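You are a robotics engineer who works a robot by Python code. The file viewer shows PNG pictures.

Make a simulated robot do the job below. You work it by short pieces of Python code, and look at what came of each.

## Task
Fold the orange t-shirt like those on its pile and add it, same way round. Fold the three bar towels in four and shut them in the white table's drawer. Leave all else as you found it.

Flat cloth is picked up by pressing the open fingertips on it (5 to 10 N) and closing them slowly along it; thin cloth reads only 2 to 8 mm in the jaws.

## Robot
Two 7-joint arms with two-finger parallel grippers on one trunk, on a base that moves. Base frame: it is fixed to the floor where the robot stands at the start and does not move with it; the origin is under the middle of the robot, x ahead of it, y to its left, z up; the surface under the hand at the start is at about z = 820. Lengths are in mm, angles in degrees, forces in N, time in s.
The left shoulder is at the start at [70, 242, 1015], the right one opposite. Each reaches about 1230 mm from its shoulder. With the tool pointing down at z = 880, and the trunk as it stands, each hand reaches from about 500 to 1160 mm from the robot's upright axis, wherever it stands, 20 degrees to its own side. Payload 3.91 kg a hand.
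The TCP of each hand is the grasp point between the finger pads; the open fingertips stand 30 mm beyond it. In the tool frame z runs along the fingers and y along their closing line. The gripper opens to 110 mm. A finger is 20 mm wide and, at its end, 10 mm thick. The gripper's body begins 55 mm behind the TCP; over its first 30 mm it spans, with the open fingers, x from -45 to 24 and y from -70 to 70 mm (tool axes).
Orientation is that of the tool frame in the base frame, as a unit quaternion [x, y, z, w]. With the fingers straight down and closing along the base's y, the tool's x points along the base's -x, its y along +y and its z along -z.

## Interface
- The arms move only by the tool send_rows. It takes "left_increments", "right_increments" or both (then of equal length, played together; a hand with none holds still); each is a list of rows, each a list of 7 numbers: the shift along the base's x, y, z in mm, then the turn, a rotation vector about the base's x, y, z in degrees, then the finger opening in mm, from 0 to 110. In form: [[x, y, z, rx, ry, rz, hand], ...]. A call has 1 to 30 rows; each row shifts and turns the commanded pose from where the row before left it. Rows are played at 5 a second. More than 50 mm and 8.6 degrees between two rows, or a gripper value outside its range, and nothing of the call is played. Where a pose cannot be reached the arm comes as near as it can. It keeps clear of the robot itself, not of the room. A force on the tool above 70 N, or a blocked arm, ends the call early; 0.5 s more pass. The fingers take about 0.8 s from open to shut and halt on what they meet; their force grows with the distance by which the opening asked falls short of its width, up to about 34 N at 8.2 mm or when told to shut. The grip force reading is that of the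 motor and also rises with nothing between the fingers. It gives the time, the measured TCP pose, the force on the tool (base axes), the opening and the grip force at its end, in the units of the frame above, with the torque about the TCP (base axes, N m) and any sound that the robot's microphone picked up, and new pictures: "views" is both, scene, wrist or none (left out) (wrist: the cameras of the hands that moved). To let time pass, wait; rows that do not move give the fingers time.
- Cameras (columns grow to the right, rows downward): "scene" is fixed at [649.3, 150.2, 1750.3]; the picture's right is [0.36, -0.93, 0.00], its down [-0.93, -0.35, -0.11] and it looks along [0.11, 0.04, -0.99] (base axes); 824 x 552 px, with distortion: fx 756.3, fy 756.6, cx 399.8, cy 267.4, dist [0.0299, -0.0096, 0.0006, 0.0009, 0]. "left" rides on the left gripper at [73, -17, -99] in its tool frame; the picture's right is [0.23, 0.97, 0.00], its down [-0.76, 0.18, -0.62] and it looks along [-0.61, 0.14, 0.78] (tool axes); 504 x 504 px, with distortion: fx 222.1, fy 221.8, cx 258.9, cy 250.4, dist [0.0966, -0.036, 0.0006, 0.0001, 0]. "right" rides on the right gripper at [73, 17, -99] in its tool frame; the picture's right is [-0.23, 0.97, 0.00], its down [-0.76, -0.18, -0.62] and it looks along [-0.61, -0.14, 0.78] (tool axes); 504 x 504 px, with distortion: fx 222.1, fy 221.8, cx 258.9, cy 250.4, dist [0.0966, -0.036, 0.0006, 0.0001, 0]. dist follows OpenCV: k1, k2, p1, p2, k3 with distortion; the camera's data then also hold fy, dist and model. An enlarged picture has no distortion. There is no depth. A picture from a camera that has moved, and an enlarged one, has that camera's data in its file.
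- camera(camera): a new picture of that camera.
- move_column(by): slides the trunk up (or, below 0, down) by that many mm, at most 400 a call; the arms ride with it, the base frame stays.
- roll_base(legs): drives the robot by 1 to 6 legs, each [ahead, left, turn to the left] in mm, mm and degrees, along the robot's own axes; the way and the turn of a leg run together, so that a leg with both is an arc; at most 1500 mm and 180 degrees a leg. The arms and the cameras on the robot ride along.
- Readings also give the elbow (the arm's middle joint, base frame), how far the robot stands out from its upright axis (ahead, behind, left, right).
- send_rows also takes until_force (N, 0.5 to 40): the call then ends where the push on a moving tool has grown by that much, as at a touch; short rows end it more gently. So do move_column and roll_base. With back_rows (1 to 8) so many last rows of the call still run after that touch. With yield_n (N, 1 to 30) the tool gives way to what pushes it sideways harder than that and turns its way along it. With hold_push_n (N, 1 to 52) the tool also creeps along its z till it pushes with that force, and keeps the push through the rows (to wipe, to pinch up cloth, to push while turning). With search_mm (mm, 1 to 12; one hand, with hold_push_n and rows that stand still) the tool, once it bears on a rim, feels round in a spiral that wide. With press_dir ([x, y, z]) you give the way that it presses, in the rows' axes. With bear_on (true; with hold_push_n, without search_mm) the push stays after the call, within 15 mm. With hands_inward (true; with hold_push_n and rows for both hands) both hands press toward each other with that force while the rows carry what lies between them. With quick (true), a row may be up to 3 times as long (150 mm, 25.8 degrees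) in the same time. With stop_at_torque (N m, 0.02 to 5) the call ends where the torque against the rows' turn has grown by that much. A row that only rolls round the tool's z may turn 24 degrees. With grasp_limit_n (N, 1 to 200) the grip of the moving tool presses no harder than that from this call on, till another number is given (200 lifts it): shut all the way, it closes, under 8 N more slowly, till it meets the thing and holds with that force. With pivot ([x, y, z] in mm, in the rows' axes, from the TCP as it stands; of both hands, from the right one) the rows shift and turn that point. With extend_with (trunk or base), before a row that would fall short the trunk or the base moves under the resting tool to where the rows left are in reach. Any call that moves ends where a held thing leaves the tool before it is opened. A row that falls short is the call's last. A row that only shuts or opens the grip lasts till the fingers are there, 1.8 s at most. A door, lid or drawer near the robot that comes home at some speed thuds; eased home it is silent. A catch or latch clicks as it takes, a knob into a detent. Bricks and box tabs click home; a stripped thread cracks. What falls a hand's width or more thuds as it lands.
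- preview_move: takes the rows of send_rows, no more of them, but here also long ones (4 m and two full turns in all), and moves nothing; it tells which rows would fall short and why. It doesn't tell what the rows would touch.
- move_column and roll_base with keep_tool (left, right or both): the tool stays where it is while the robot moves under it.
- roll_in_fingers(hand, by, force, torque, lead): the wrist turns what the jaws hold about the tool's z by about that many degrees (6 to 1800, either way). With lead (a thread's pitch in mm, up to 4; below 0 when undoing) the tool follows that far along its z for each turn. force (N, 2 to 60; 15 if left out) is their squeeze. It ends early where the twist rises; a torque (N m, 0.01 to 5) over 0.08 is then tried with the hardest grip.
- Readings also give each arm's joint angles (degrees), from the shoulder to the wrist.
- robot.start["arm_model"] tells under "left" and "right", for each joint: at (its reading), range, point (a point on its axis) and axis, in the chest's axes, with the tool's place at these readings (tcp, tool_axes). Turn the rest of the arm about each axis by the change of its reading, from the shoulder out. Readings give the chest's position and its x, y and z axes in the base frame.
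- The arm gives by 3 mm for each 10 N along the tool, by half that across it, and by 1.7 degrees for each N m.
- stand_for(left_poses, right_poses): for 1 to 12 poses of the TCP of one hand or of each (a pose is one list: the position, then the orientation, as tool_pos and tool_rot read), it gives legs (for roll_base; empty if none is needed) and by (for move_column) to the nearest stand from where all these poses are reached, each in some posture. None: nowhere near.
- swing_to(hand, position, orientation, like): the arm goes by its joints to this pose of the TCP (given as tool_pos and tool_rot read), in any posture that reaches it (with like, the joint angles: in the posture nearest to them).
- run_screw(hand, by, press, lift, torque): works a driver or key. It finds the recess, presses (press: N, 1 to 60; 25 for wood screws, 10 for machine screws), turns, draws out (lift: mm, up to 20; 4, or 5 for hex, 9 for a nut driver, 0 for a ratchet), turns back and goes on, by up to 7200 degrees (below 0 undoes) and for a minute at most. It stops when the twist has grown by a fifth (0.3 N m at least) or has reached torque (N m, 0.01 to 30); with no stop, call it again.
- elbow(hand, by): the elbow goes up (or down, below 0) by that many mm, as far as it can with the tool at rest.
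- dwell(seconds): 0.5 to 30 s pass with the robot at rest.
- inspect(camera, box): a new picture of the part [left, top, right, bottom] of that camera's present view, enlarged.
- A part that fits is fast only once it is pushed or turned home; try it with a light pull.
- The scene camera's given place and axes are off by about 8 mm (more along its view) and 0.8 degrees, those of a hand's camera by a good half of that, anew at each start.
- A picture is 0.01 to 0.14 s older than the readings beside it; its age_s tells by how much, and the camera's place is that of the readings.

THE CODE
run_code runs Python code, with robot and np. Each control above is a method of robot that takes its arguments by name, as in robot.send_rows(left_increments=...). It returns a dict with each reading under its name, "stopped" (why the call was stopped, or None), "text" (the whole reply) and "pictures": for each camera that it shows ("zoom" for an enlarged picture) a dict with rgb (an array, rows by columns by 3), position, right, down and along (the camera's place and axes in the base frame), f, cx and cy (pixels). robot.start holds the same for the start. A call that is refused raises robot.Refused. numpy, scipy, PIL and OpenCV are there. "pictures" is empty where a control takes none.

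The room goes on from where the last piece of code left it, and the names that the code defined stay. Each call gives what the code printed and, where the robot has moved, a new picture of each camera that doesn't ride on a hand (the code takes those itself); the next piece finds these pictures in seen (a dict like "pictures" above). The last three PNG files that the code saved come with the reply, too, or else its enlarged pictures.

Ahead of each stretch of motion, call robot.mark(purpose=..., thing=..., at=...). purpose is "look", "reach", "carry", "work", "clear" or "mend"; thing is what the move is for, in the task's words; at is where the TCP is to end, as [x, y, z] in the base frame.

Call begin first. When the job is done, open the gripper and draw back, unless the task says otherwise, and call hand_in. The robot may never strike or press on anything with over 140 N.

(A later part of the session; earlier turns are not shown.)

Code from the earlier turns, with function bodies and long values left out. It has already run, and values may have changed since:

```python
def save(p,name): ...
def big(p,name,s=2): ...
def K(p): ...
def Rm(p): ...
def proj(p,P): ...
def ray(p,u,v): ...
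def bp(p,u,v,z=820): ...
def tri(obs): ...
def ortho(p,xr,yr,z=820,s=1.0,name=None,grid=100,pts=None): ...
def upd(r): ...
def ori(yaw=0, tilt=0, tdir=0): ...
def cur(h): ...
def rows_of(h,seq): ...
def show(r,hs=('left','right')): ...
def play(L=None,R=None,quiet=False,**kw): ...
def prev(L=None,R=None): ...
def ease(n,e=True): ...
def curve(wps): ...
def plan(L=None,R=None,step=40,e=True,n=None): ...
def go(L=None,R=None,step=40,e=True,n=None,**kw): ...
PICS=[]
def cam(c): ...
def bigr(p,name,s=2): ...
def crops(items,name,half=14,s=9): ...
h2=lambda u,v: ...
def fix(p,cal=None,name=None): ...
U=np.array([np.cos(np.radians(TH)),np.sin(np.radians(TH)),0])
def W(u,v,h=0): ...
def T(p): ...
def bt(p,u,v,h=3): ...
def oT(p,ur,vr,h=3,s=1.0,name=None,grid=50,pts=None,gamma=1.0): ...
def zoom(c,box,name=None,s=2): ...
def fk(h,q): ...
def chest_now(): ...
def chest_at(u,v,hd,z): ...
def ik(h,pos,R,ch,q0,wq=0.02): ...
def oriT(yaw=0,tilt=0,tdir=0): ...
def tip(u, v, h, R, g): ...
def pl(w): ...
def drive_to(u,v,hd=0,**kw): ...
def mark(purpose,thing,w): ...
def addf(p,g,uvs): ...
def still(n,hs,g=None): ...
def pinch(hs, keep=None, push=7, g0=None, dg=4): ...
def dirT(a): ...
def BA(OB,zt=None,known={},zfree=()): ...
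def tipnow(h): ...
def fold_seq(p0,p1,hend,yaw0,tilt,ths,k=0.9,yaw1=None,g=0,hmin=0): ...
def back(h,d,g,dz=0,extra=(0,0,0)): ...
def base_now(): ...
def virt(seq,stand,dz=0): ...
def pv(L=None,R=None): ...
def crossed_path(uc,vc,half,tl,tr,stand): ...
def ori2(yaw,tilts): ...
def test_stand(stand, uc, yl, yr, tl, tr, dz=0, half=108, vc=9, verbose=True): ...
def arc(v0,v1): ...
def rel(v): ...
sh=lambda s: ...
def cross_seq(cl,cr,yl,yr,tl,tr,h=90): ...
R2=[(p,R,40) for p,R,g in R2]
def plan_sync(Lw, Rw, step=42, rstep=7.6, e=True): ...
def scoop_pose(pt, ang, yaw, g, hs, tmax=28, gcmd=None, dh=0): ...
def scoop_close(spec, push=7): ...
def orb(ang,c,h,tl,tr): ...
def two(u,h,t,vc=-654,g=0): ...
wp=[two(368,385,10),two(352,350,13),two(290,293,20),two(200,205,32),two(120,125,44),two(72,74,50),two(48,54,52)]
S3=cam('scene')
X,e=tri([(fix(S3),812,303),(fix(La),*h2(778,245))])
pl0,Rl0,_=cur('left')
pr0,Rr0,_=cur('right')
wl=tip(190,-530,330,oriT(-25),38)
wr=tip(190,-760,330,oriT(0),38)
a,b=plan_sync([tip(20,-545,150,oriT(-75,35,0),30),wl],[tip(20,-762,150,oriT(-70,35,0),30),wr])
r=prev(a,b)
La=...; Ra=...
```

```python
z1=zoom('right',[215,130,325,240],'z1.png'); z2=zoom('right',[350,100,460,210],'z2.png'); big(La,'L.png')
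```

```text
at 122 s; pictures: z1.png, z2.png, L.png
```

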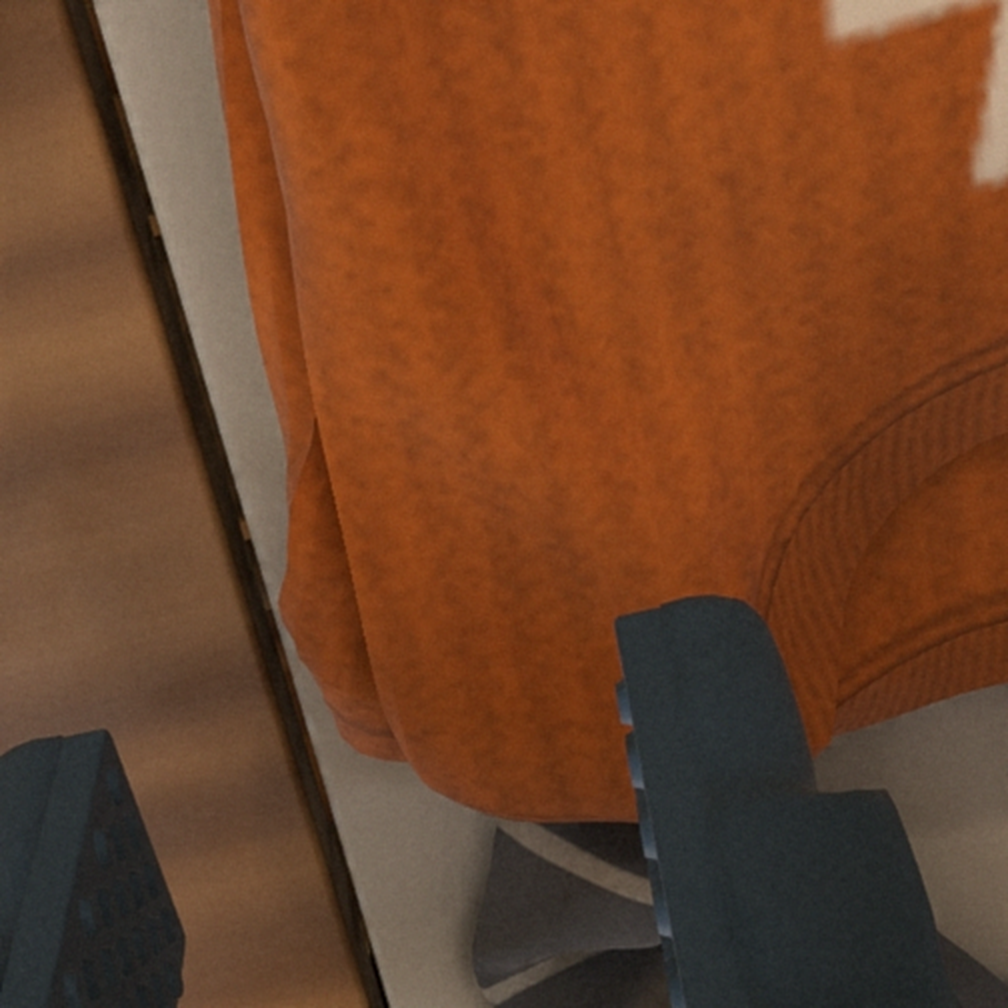

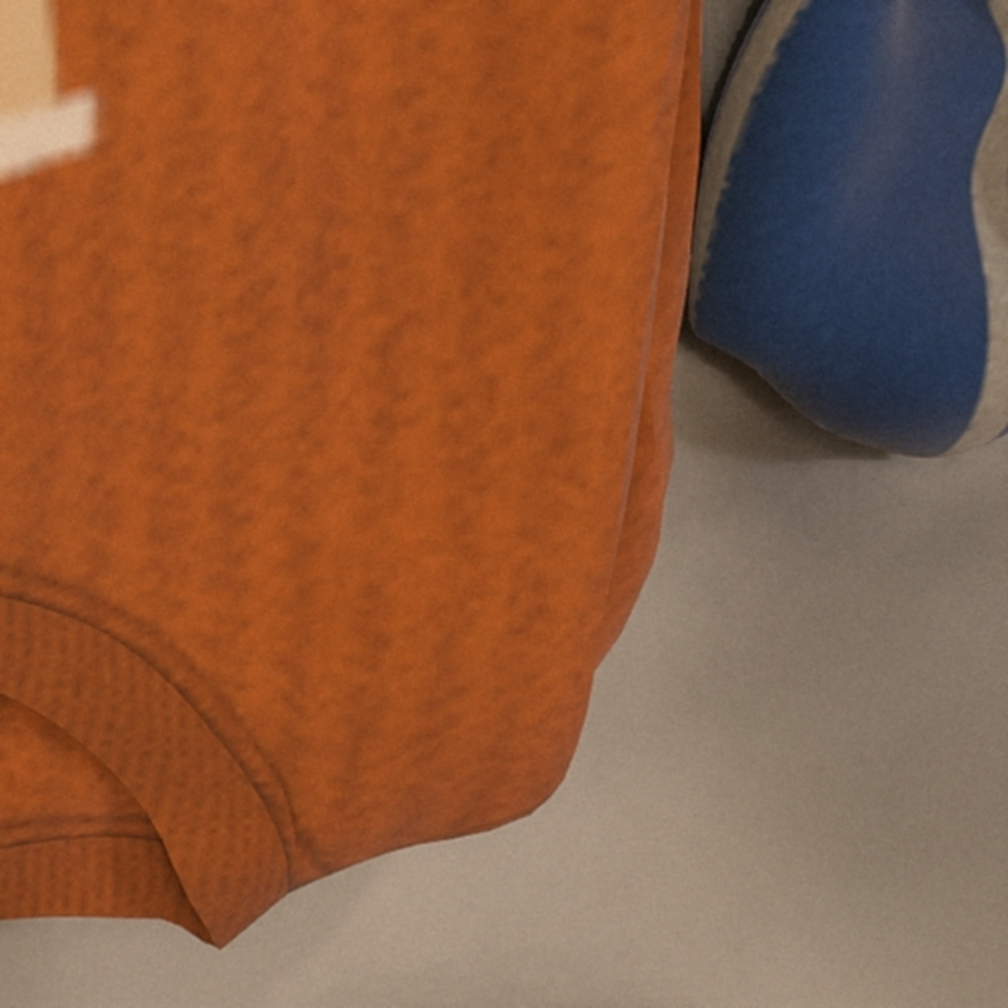

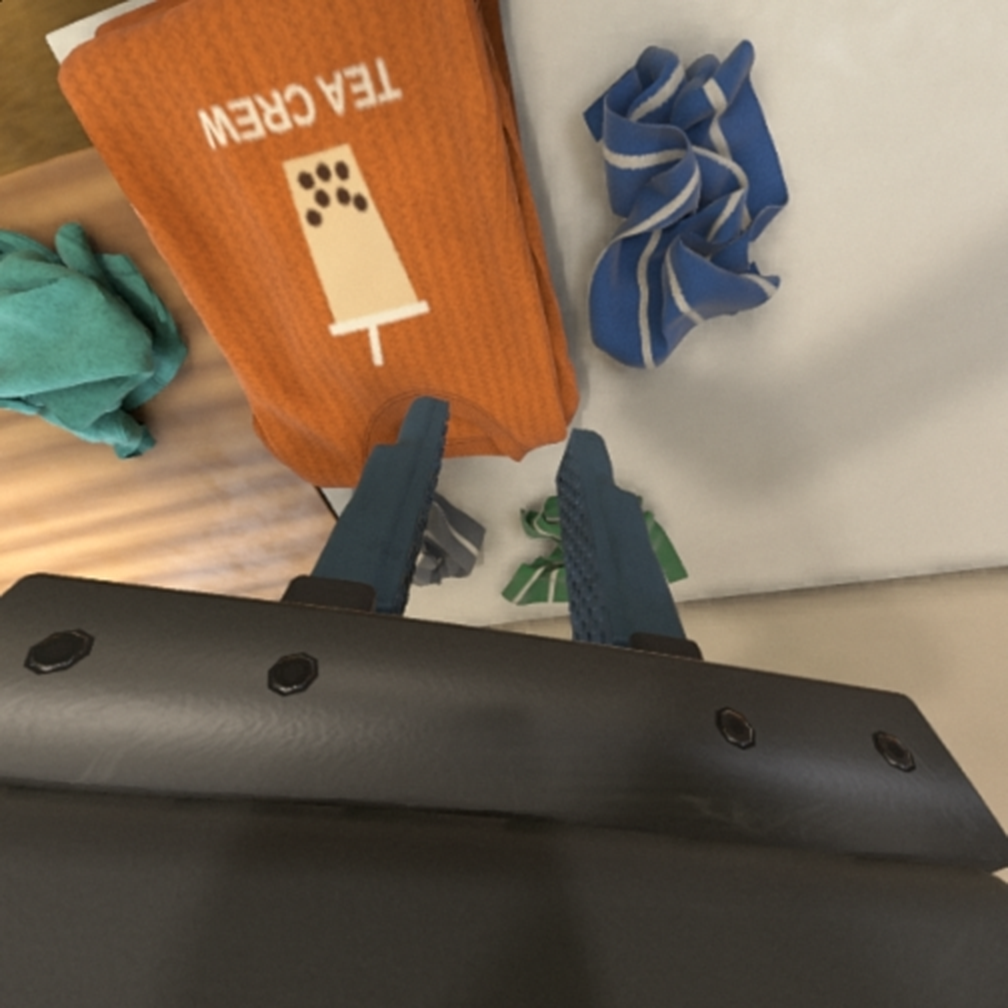

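```python
Rl=oriT(-90,15,-90); Rr=oriT(-90,15,90)
wl=[tip(290,-470,140,oriT(-75,12,-90),30),tip(312,-474,60,Rl,30),tip(312,-480,41,Rl,30)]
wr=[tip(290,-825,140,oriT(-70,12,90),30),tip(312,-830,60,Rr,30),tip(312,-824,41,Rr,30)]
a,b=plan_sync(wl,wr)
a+=[tip(312,v,41,Rl,30) for v in(-488,-496,-503,-509,-509)]; b+=[tip(312,v,41,Rr,30) for v in(-816,-808,-801,-795,-795)]
r=prev(a,b)
if 'every row' in r['text']:
    mark('work','folded t-shirt: tuck in the corners',b[-1])
    play(a,b)
    La=cam('left');Ra=cam('right'); big(Ra,'R.png'); big(La,'L.png')
```

```text
PREVIEW every row is in reach
t 125.7 stopped None
  left [850.9, -298.8, 890.1] F [-0.7, 0.6, 1.8] open 30.0 gf 0.1 J [83.2, 36.4, -93.3, 82.5, 95.8, -70.9, -45.4] elb [436.0, 45.0, 1157.0]
  right [882.3, -598.4, 889.1] F [0.1, -0.6, 0.2] open 30.0 gf 0.1 J [102.2, 30.4, -124.8, 81.8, -61.2, 53.9, -52.7] elb [557.0, -972.0, 1294.0]
  >> left joints allow a turn about the tool's z of: [120.0, -220.0] | right joints allow a turn about the tool's z of: [240.0, -120.0]
at 126 s; pictures: scene, R.png, L.png
```

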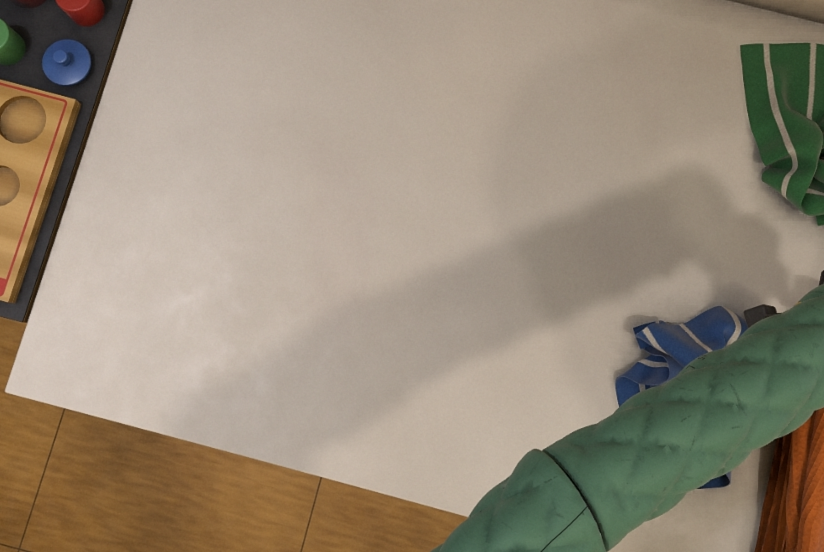

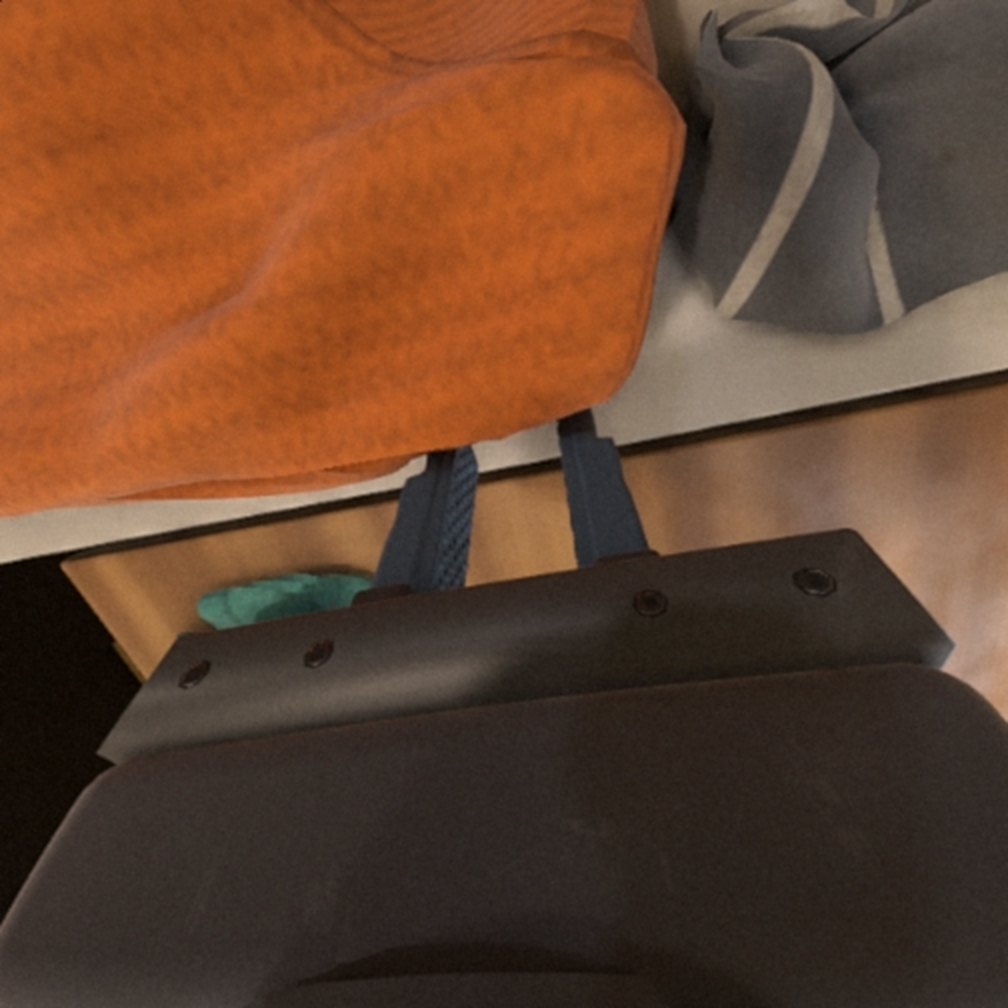

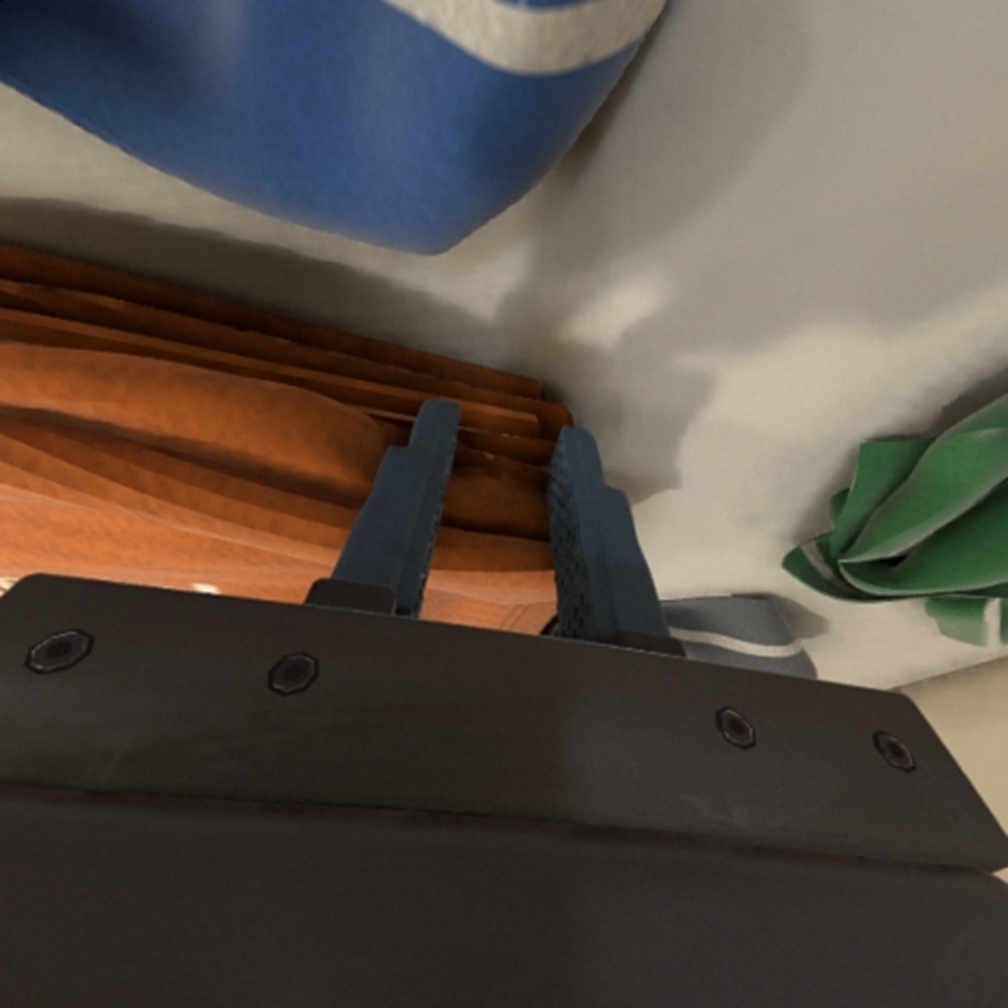

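```python
wl=[tip(312,-490,44,Rl,30),tip(314,-475,90,oriT(-85,12,-90),32),tip(325,-555,210,oriT(-29),38)]
wr=[tip(312,-814,44,Rr,30),tip(314,-828,90,oriT(-80,12,90),32),tip(325,-775,210,oriT(0),38)]
a,b=plan_sync(wl,wr)
r=prev(a,b)
if 'every row' in r['text']:
    mark('clear','folded t-shirt',b[-1])
    play(a,b,quiet=True)
    La=cam('left');Ra=cam('right')
    oT(La,(100,500),(-860,-420),h=58,s=2,name='o1.png');oT(Ra,(100,500),(-860,-420),h=58,s=2,name='o2.png')
    zgr1=zoom('right',[230,140,400,310]); Lg0,Rg0=La,Ra
    mark('reach','green bar towel',W(555,-610,240))
    r=drive_to(-360,-482,0); show(r)
    La=cam('left');Ra=cam('right'); big(Ra,'R.png')
```

```text
PREVIEW every row is in reach
leg [228.39739088014338, 166.96680674531558, 0.25] now [-363.5 -480.5    0. ] -0.04999999999999982 None
t 134.1 stopped None
  left [1077.9, -157.2, 1060.5] F [0.2, -0.2, -0.1] open 35.9 gf 0.0 J [97.1, 28.2, -96.0, 80.1, 96.2, -88.0, 22.4] elb [688.0, 173.0, 1271.0]
  right [1102.0, -375.5, 1061.4] F [0.3, -0.2, -0.4] open 35.9 gf 0.0 J [109.1, 27.0, -115.7, 80.4, -70.3, 76.6, -132.8] elb [766.0, -748.0, 1362.0]
at 134 s; pictures: scene, o1.png, o2.png, R.png
```

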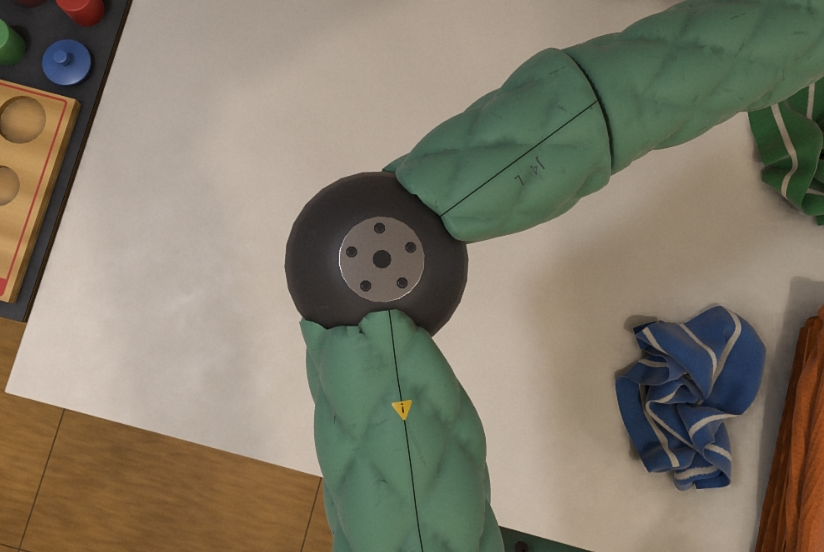

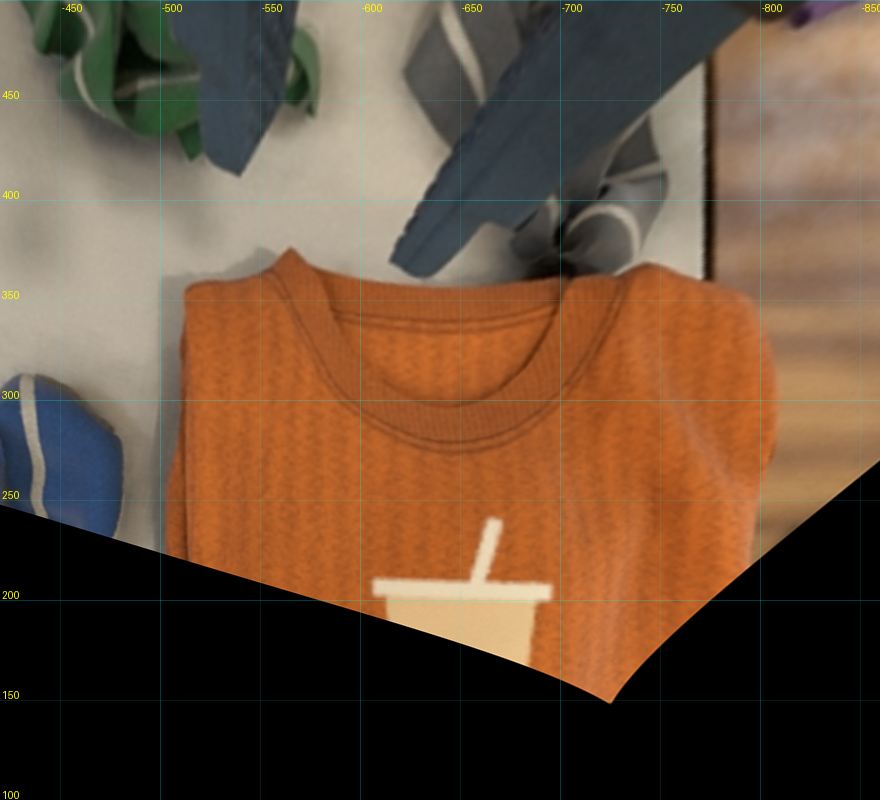

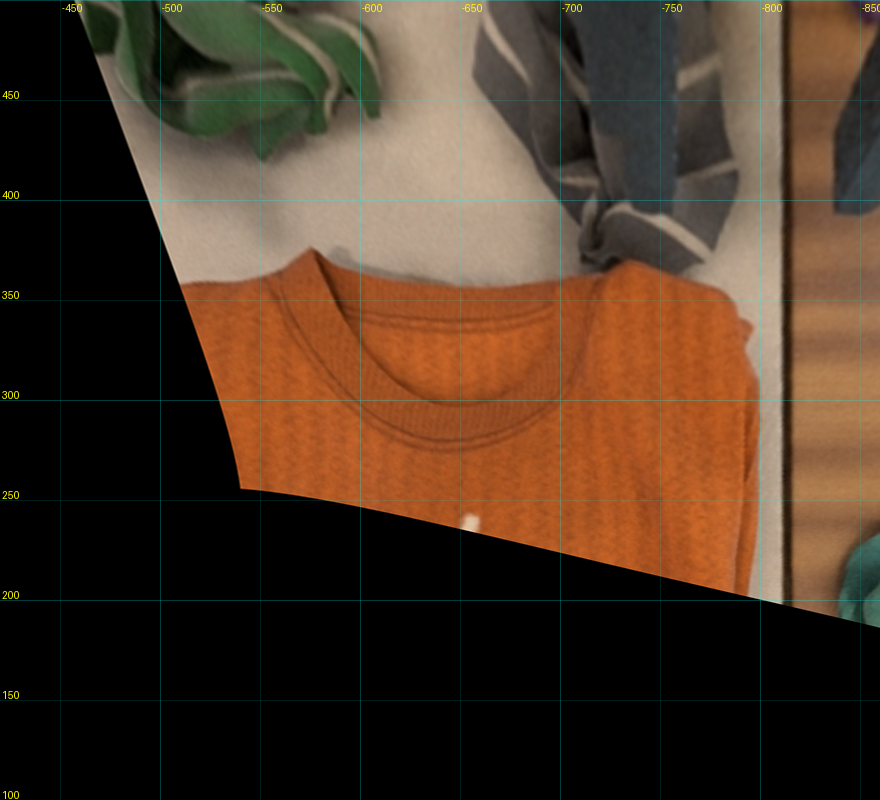

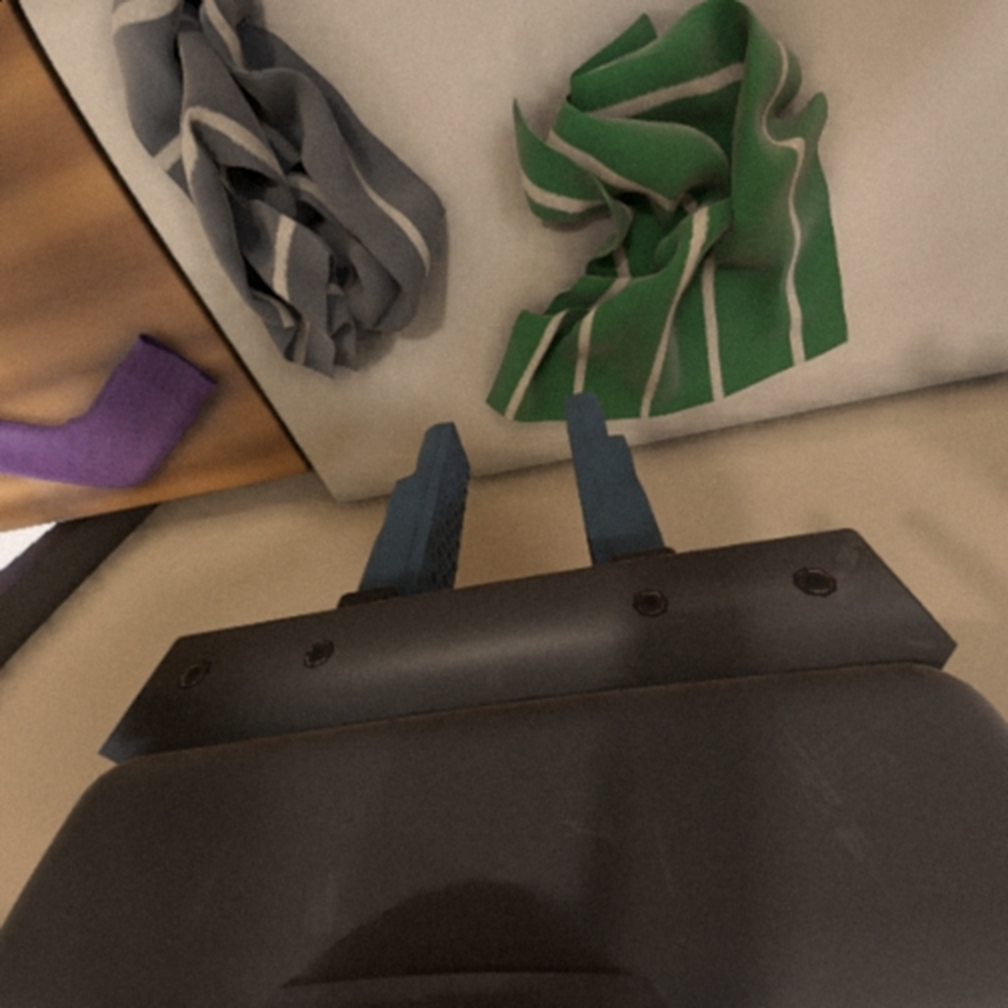

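```python
Lg,Rg=La,Ra
zgr2=zoom('right',[40,0,250,210],'z1.png')
oT(La,(420,760),(-830,-320),h=2,s=2.2,name='o1.png');oT(Ra,(420,760),(-830,-320),h=2,s=2.2,name='o2.png')
print(bt(Ra,*h2(486,402),2),bt(Ra,*h2(848,340),2))
```

```text
[ 640.2 -647.7    2. ] [ 656.9 -371.3    2. ]
at 134 s; pictures: z1.png, o1.png, o2.png
```

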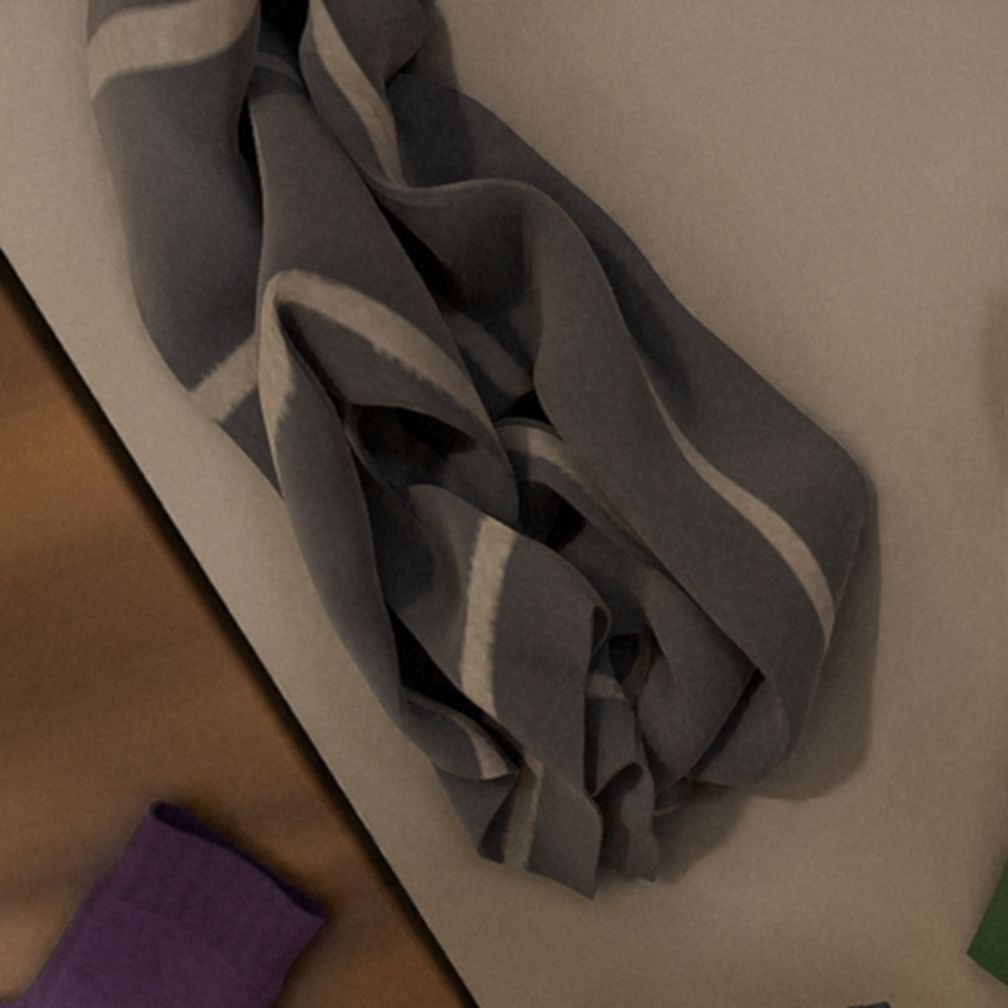

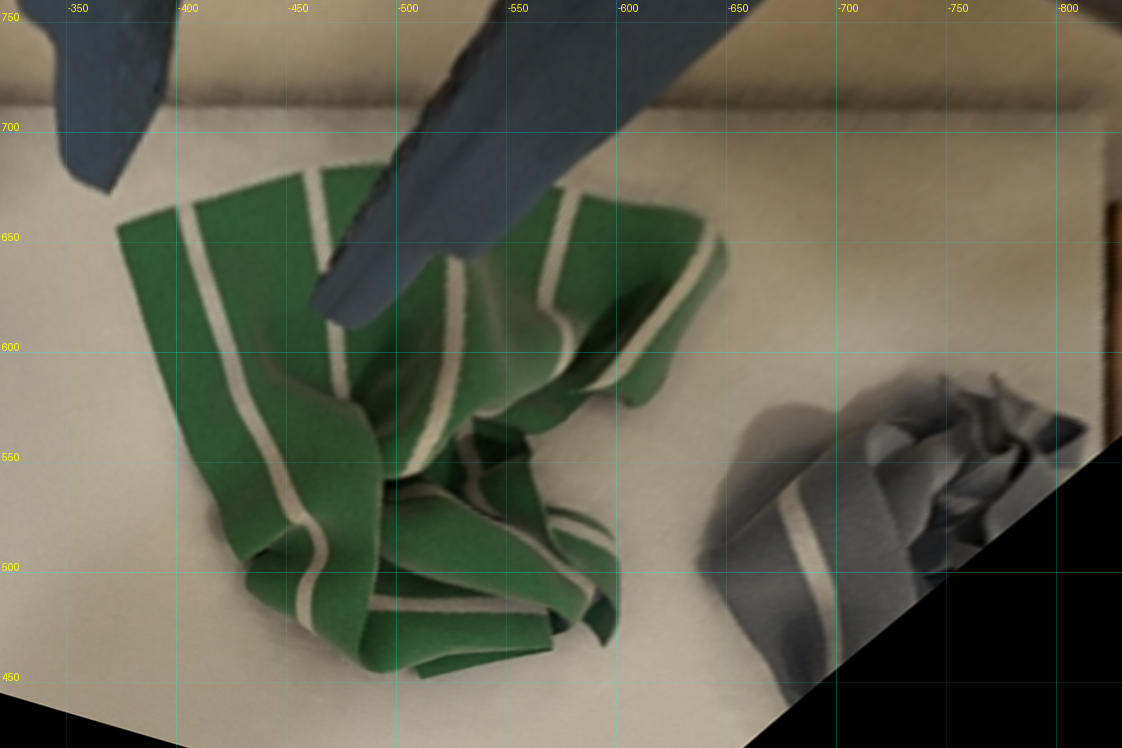

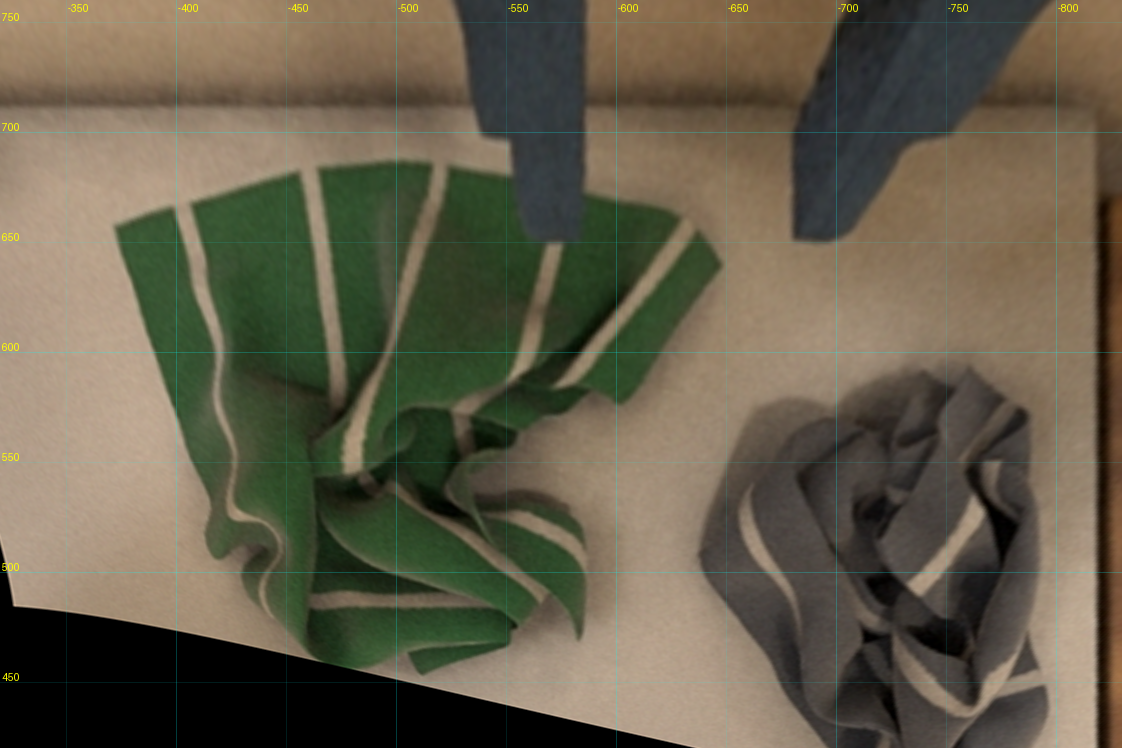

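```python
Rl=oriT(-27,5,-27); Rr=oriT(2,5,2)
wl=[tip(630,-398,70,Rl,36),tip(642,-401,8,Rl,36)]; wr=[tip(628,-613,70,Rr,36),tip(639,-616,8,Rr,36)]
a,b=plan_sync(wl,wr,step=36)
r=prev(a,b)
if 'every row' in r['text']:
    mark('reach','green bar towel, two corners',b[-1])
    play(a,b)
    r=upd(robot.send_rows(**still(5,('left','right')),hold_push_n=7)); show(r); print(tipnow('left'),tipnow('right'))
    mark('work','green bar towel: pinch corners',b[-1])
    pinch(('left','right'),keep={'left':dirT(243),'right':dirT(92)})
    z1=zoom('left',[150,110,370,330],'z1.png'); z2=zoom('right',[150,110,370,330],'z2.png')
    print(tipnow('left'),tipnow('right'))
```

```text
PREVIEW every row is in reach
t 136.9 stopped None
  left [1166.8, -164.5, 857.1] F [0.4, -0.1, 0.2] open 35.9 gf 0.1 J [84.8, 19.8, -98.9, 61.8, 88.9, -73.0, 15.8] elb [723.0, 101.0, 1161.0]
  right [1185.8, -378.6, 856.9] F [-0.1, -0.3, -0.4] open 35.9 gf 0.1 J [94.2, 20.9, -117.8, 64.4, -77.9, 63.8, -141.1] elb [802.0, -691.0, 1234.0]
  >> left joints allow a turn about the tool's z of: [180.0, -150.0] | right joints allow a turn about the tool's z of: [320.0, -30.0]
t 138.2 stopped None
  left [1167.0, -164.9, 852.5] F [0.0, 1.1, 7.6] open 36.3 gf 0.1 J [84.3, 19.4, -98.8, 61.0, 88.6, -72.9, 15.5] elb [724.0, 97.0, 1156.0]
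  right [1186.1, -379.2, 852.0] F [-2.4, -0.2, 10.1] open 35.9 gf 0.0 J [93.6, 20.6, -117.8, 63.6, -78.1, 63.8, -141.4] elb [803.0, -687.0, 1229.0]
  >> left joints allow a turn about the tool's z of: [180.0, -150.0] | right joints allow a turn about the tool's z of: [320.0, -30.0]
[ 642.4 -401.3    2.6] [ 639.9 -615.3    2.1]
t 140.4 stopped None
  left [1161.0, -179.8, 852.5] F [2.0, 0.7, 8.0] open 2.7 gf 6.8 J [84.3, 19.1, -98.7, 62.4, 87.8, -72.7, 17.2] elb [725.0, 95.0, 1156.0]
  right [1184.6, -363.7, 854.0] F [-0.1, -0.8, 10.1] open 3.1 gf 33.8 J [93.6, 19.5, -117.6, 63.4, -78.3, 63.9, -140.3] elb [805.0, -678.0, 1230.0]
  >> left joints allow a turn about the tool's z of: [180.0, -150.0] | right joints allow a turn about the tool's z of: [320.0, -30.0]
[ 635.2 -415.6    2.6] [ 640.1 -599.8    4.1]
at 140 s; pictures: scene, z1.png, z2.png
```

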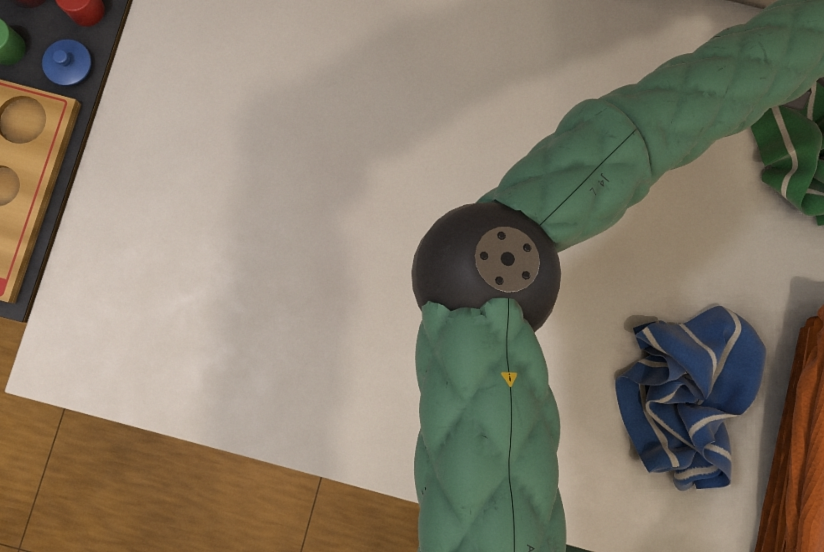

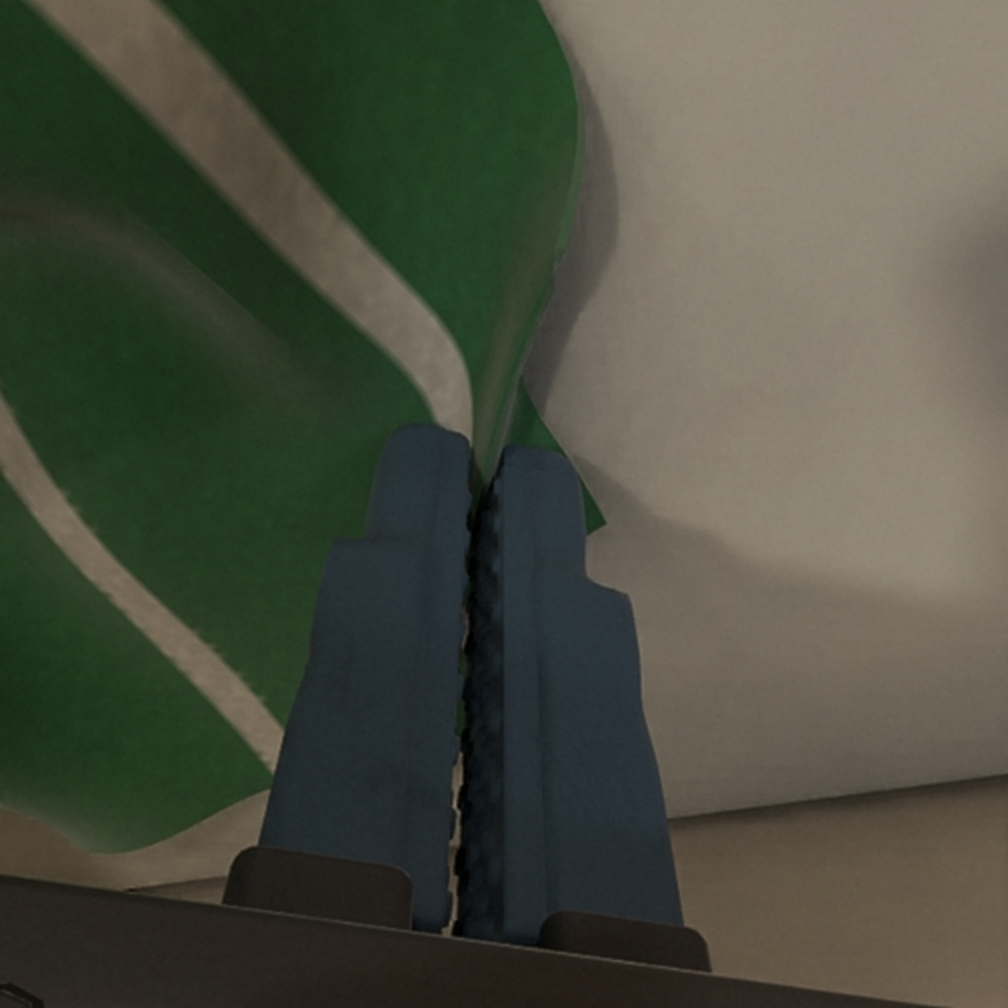

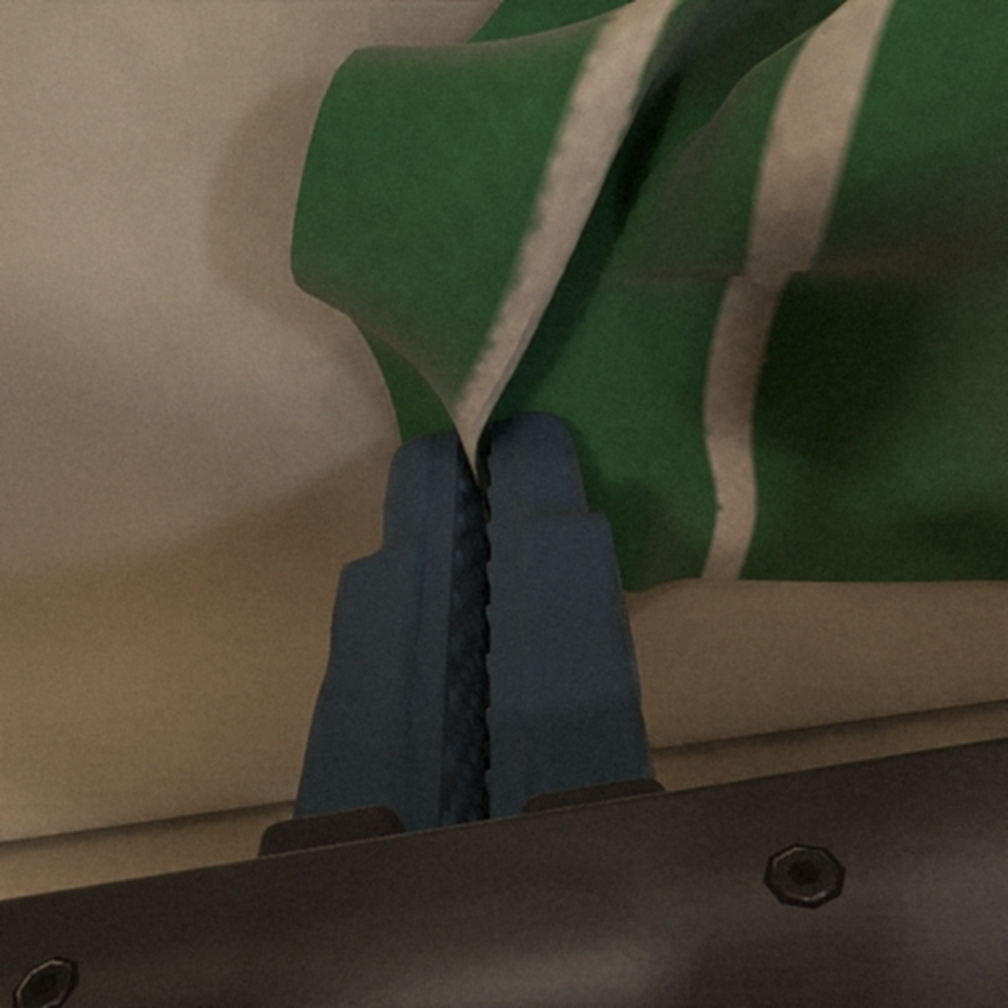

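```python
print('door foot',T(bp(fix(R2),*h2(838,440),0)))
def tw(u,vc,h,sep,yl,yr,t=0,td=0,g=0): return tip(u,vc+sep/2,h,oriT(yl,t,td),g),tip(u,vc-sep/2,h,oriT(yr,t,td),g)
wp=[tw(615,-507,70,190,-28,3,5),tw(570,-500,200,205,-33,10,8),tw(535,-490,350,214,-38,16,10),tw(510,-480,470,216,-40,18,12)]
a,b=plan_sync([w[0] for w in wp],[w[1] for w in wp],step=42)
r=prev(a,b)
if 'every row' in r['text']:
    mark('carry','green bar towel to the free table',b[-1])
    play(a,b)
    La=cam('left');Ra=cam('right'); big(La,'L.png'); big(Ra,'R.png')
```

```text
Traceback (most recent call last):
  File "code52", line 2, in <module>
    print('door foot',T(bp(fix(R2),*h2(838,440),0)))
                           ~~~^^^^
  File "code7", line 7, in fix
    cal=cal or CAL; c=cal[name or p['name']]; M=Rm(p)
                                  ~^^^^^^^^
TypeError: list indices must be integers or slices, not str
at 140 s; pictures: none, as the robot has not moved
```

```python
Rq=[p for p in PICS if p['name']=='right' and abs(p['tool'][0][2]-877.4)<0.5][0]
print('door foot',T(bp(fix(Rq),*h2(838,440),0)))
def tw(u,vc,h,sep,yl,yr,t=0,td=0,g=0): return tip(u,vc+sep/2,h,oriT(yl,t,td),g),tip(u,vc-sep/2,h,oriT(yr,t,td),g)
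wp=[tw(615,-507,70,190,-28,3,5),tw(570,-500,200,205,-33,10,8),tw(535,-490,350,214,-38,16,10),tw(510,-480,470,216,-40,18,12)]
a,b=plan_sync([w[0] for w in wp],[w[1] for w in wp],step=42)
r=prev(a,b)
if 'every row' in r['text']:
    mark('carry','green bar towel to the free table',b[-1])
    play(a,b)
    La=cam('left');Ra=cam('right'); big(La,'L.png'); big(Ra,'R.png')
```

```text
door foot [  50.1 1185.2 -820. ]
PREVIEW every row is in reach
t 144.2 stopped None
  left [1028.4, -150.1, 1316.6] F [0.1, -2.6, -0.4] open 2.7 gf 6.7 J [111.7, 31.7, -89.7, 86.2, 97.8, -95.7, 15.1] elb [640.0, 197.0, 1391.0]
  right [1049.7, -366.4, 1315.2] F [0.0, 2.0, -0.6] open 2.0 gf 34.6 J [124.0, 29.9, -108.4, 86.3, -70.6, 84.3, -145.3] elb [704.0, -778.0, 1476.0]
  >> left joints allow a turn about the tool's z of: [180.0, -160.0] | right joints allow a turn about the tool's z of: [330.0, -20.0]
at 145 s; pictures: scene, L.png, R.png
```

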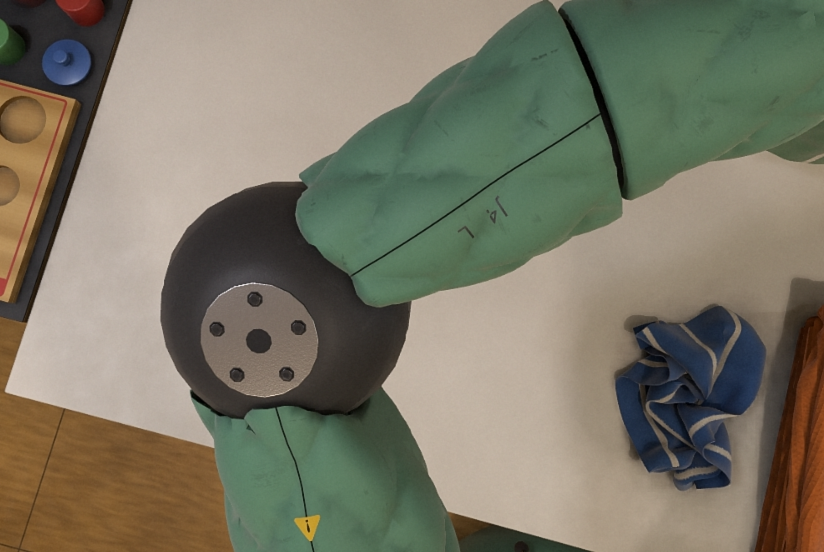

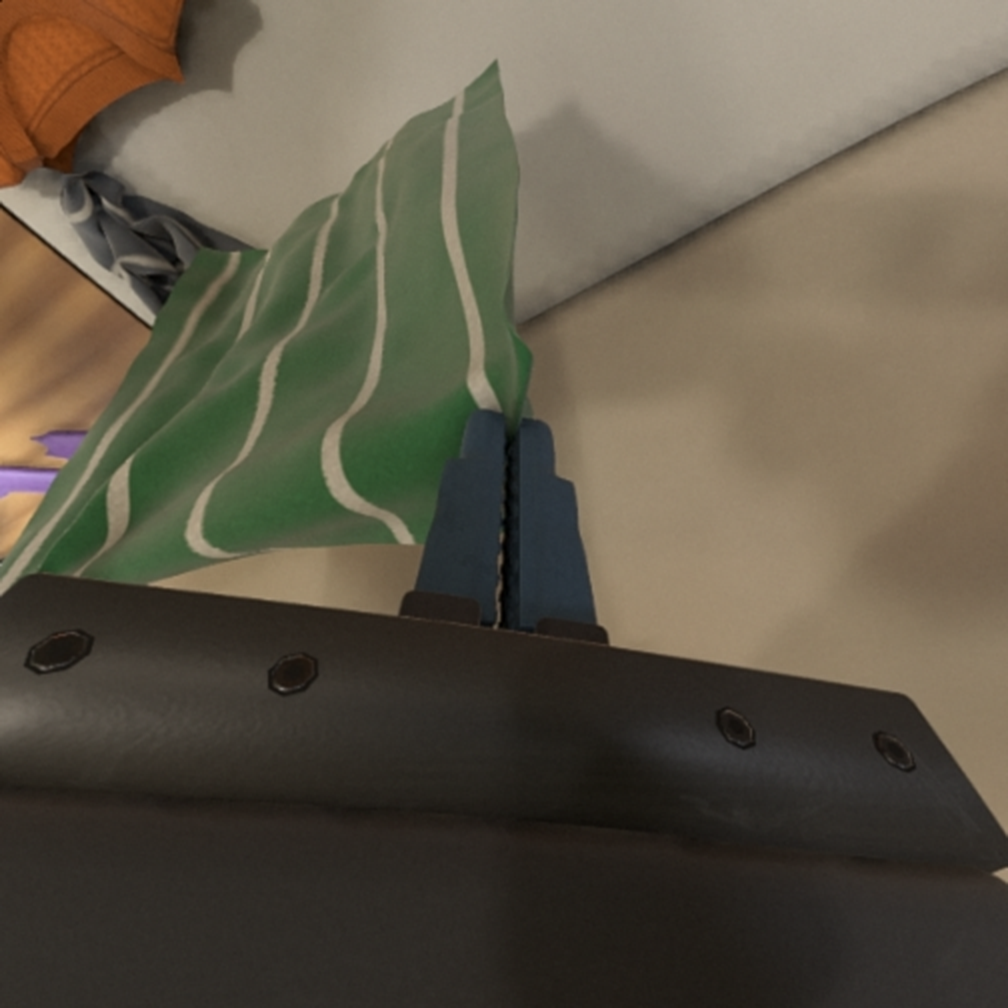

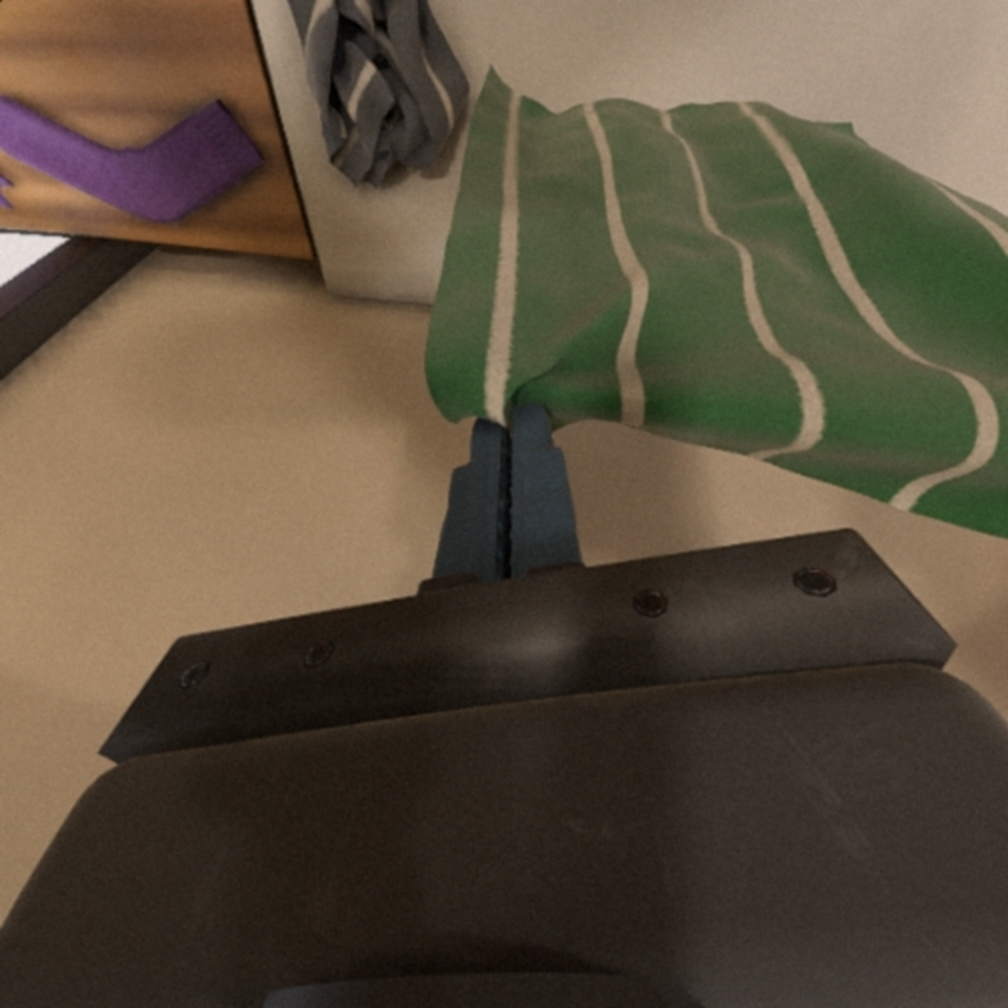

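```python
for o in([(La,497,60),(Ra,853,122)],[(La,203,250),(Ra,491,66)]):
    X,e=tri([(fix(p),*h2(u,v)) for p,u,v in o]); print(T(X),np.round(e,1))
print(tipnow('left'),tipnow('right'))
mark('carry','green bar towel to the free table',W(440,90,500))
r=drive_to(-430,200,0); show(r); print(tipnow('left'),tipnow('right'))
```

```text
[ 477.8 -334.7  125.9] [3.4 3.4]
[ 465.9 -611.3  133.4] [3.9 3.9]
[ 509.8 -371.5  467.2] [ 509.  -588.6  465.8]
leg [-66.71400089624076, 680.6161110225213, 0.05000000000001137] now [-427.   197.5    0. ] -0.04999999999999982 None
t 149.6 stopped None
  left [892.1, 521.4, 1315.9] F [0.2, -2.0, -0.2] open 2.7 gf 7.0 J [111.7, 31.4, -89.8, 85.9, 97.8, -96.0, 15.0] elb [503.0, 863.0, 1392.0]
  right [913.4, 305.7, 1314.9] F [-0.1, 2.0, -0.8] open 2.0 gf 33.8 J [124.0, 30.0, -108.4, 86.3, -70.6, 84.3, -145.4] elb [568.0, -111.0, 1476.0]
[442.5 310.6 466.5] [441.8  93.8 465.5]
at 150 s; pictures: scene
```

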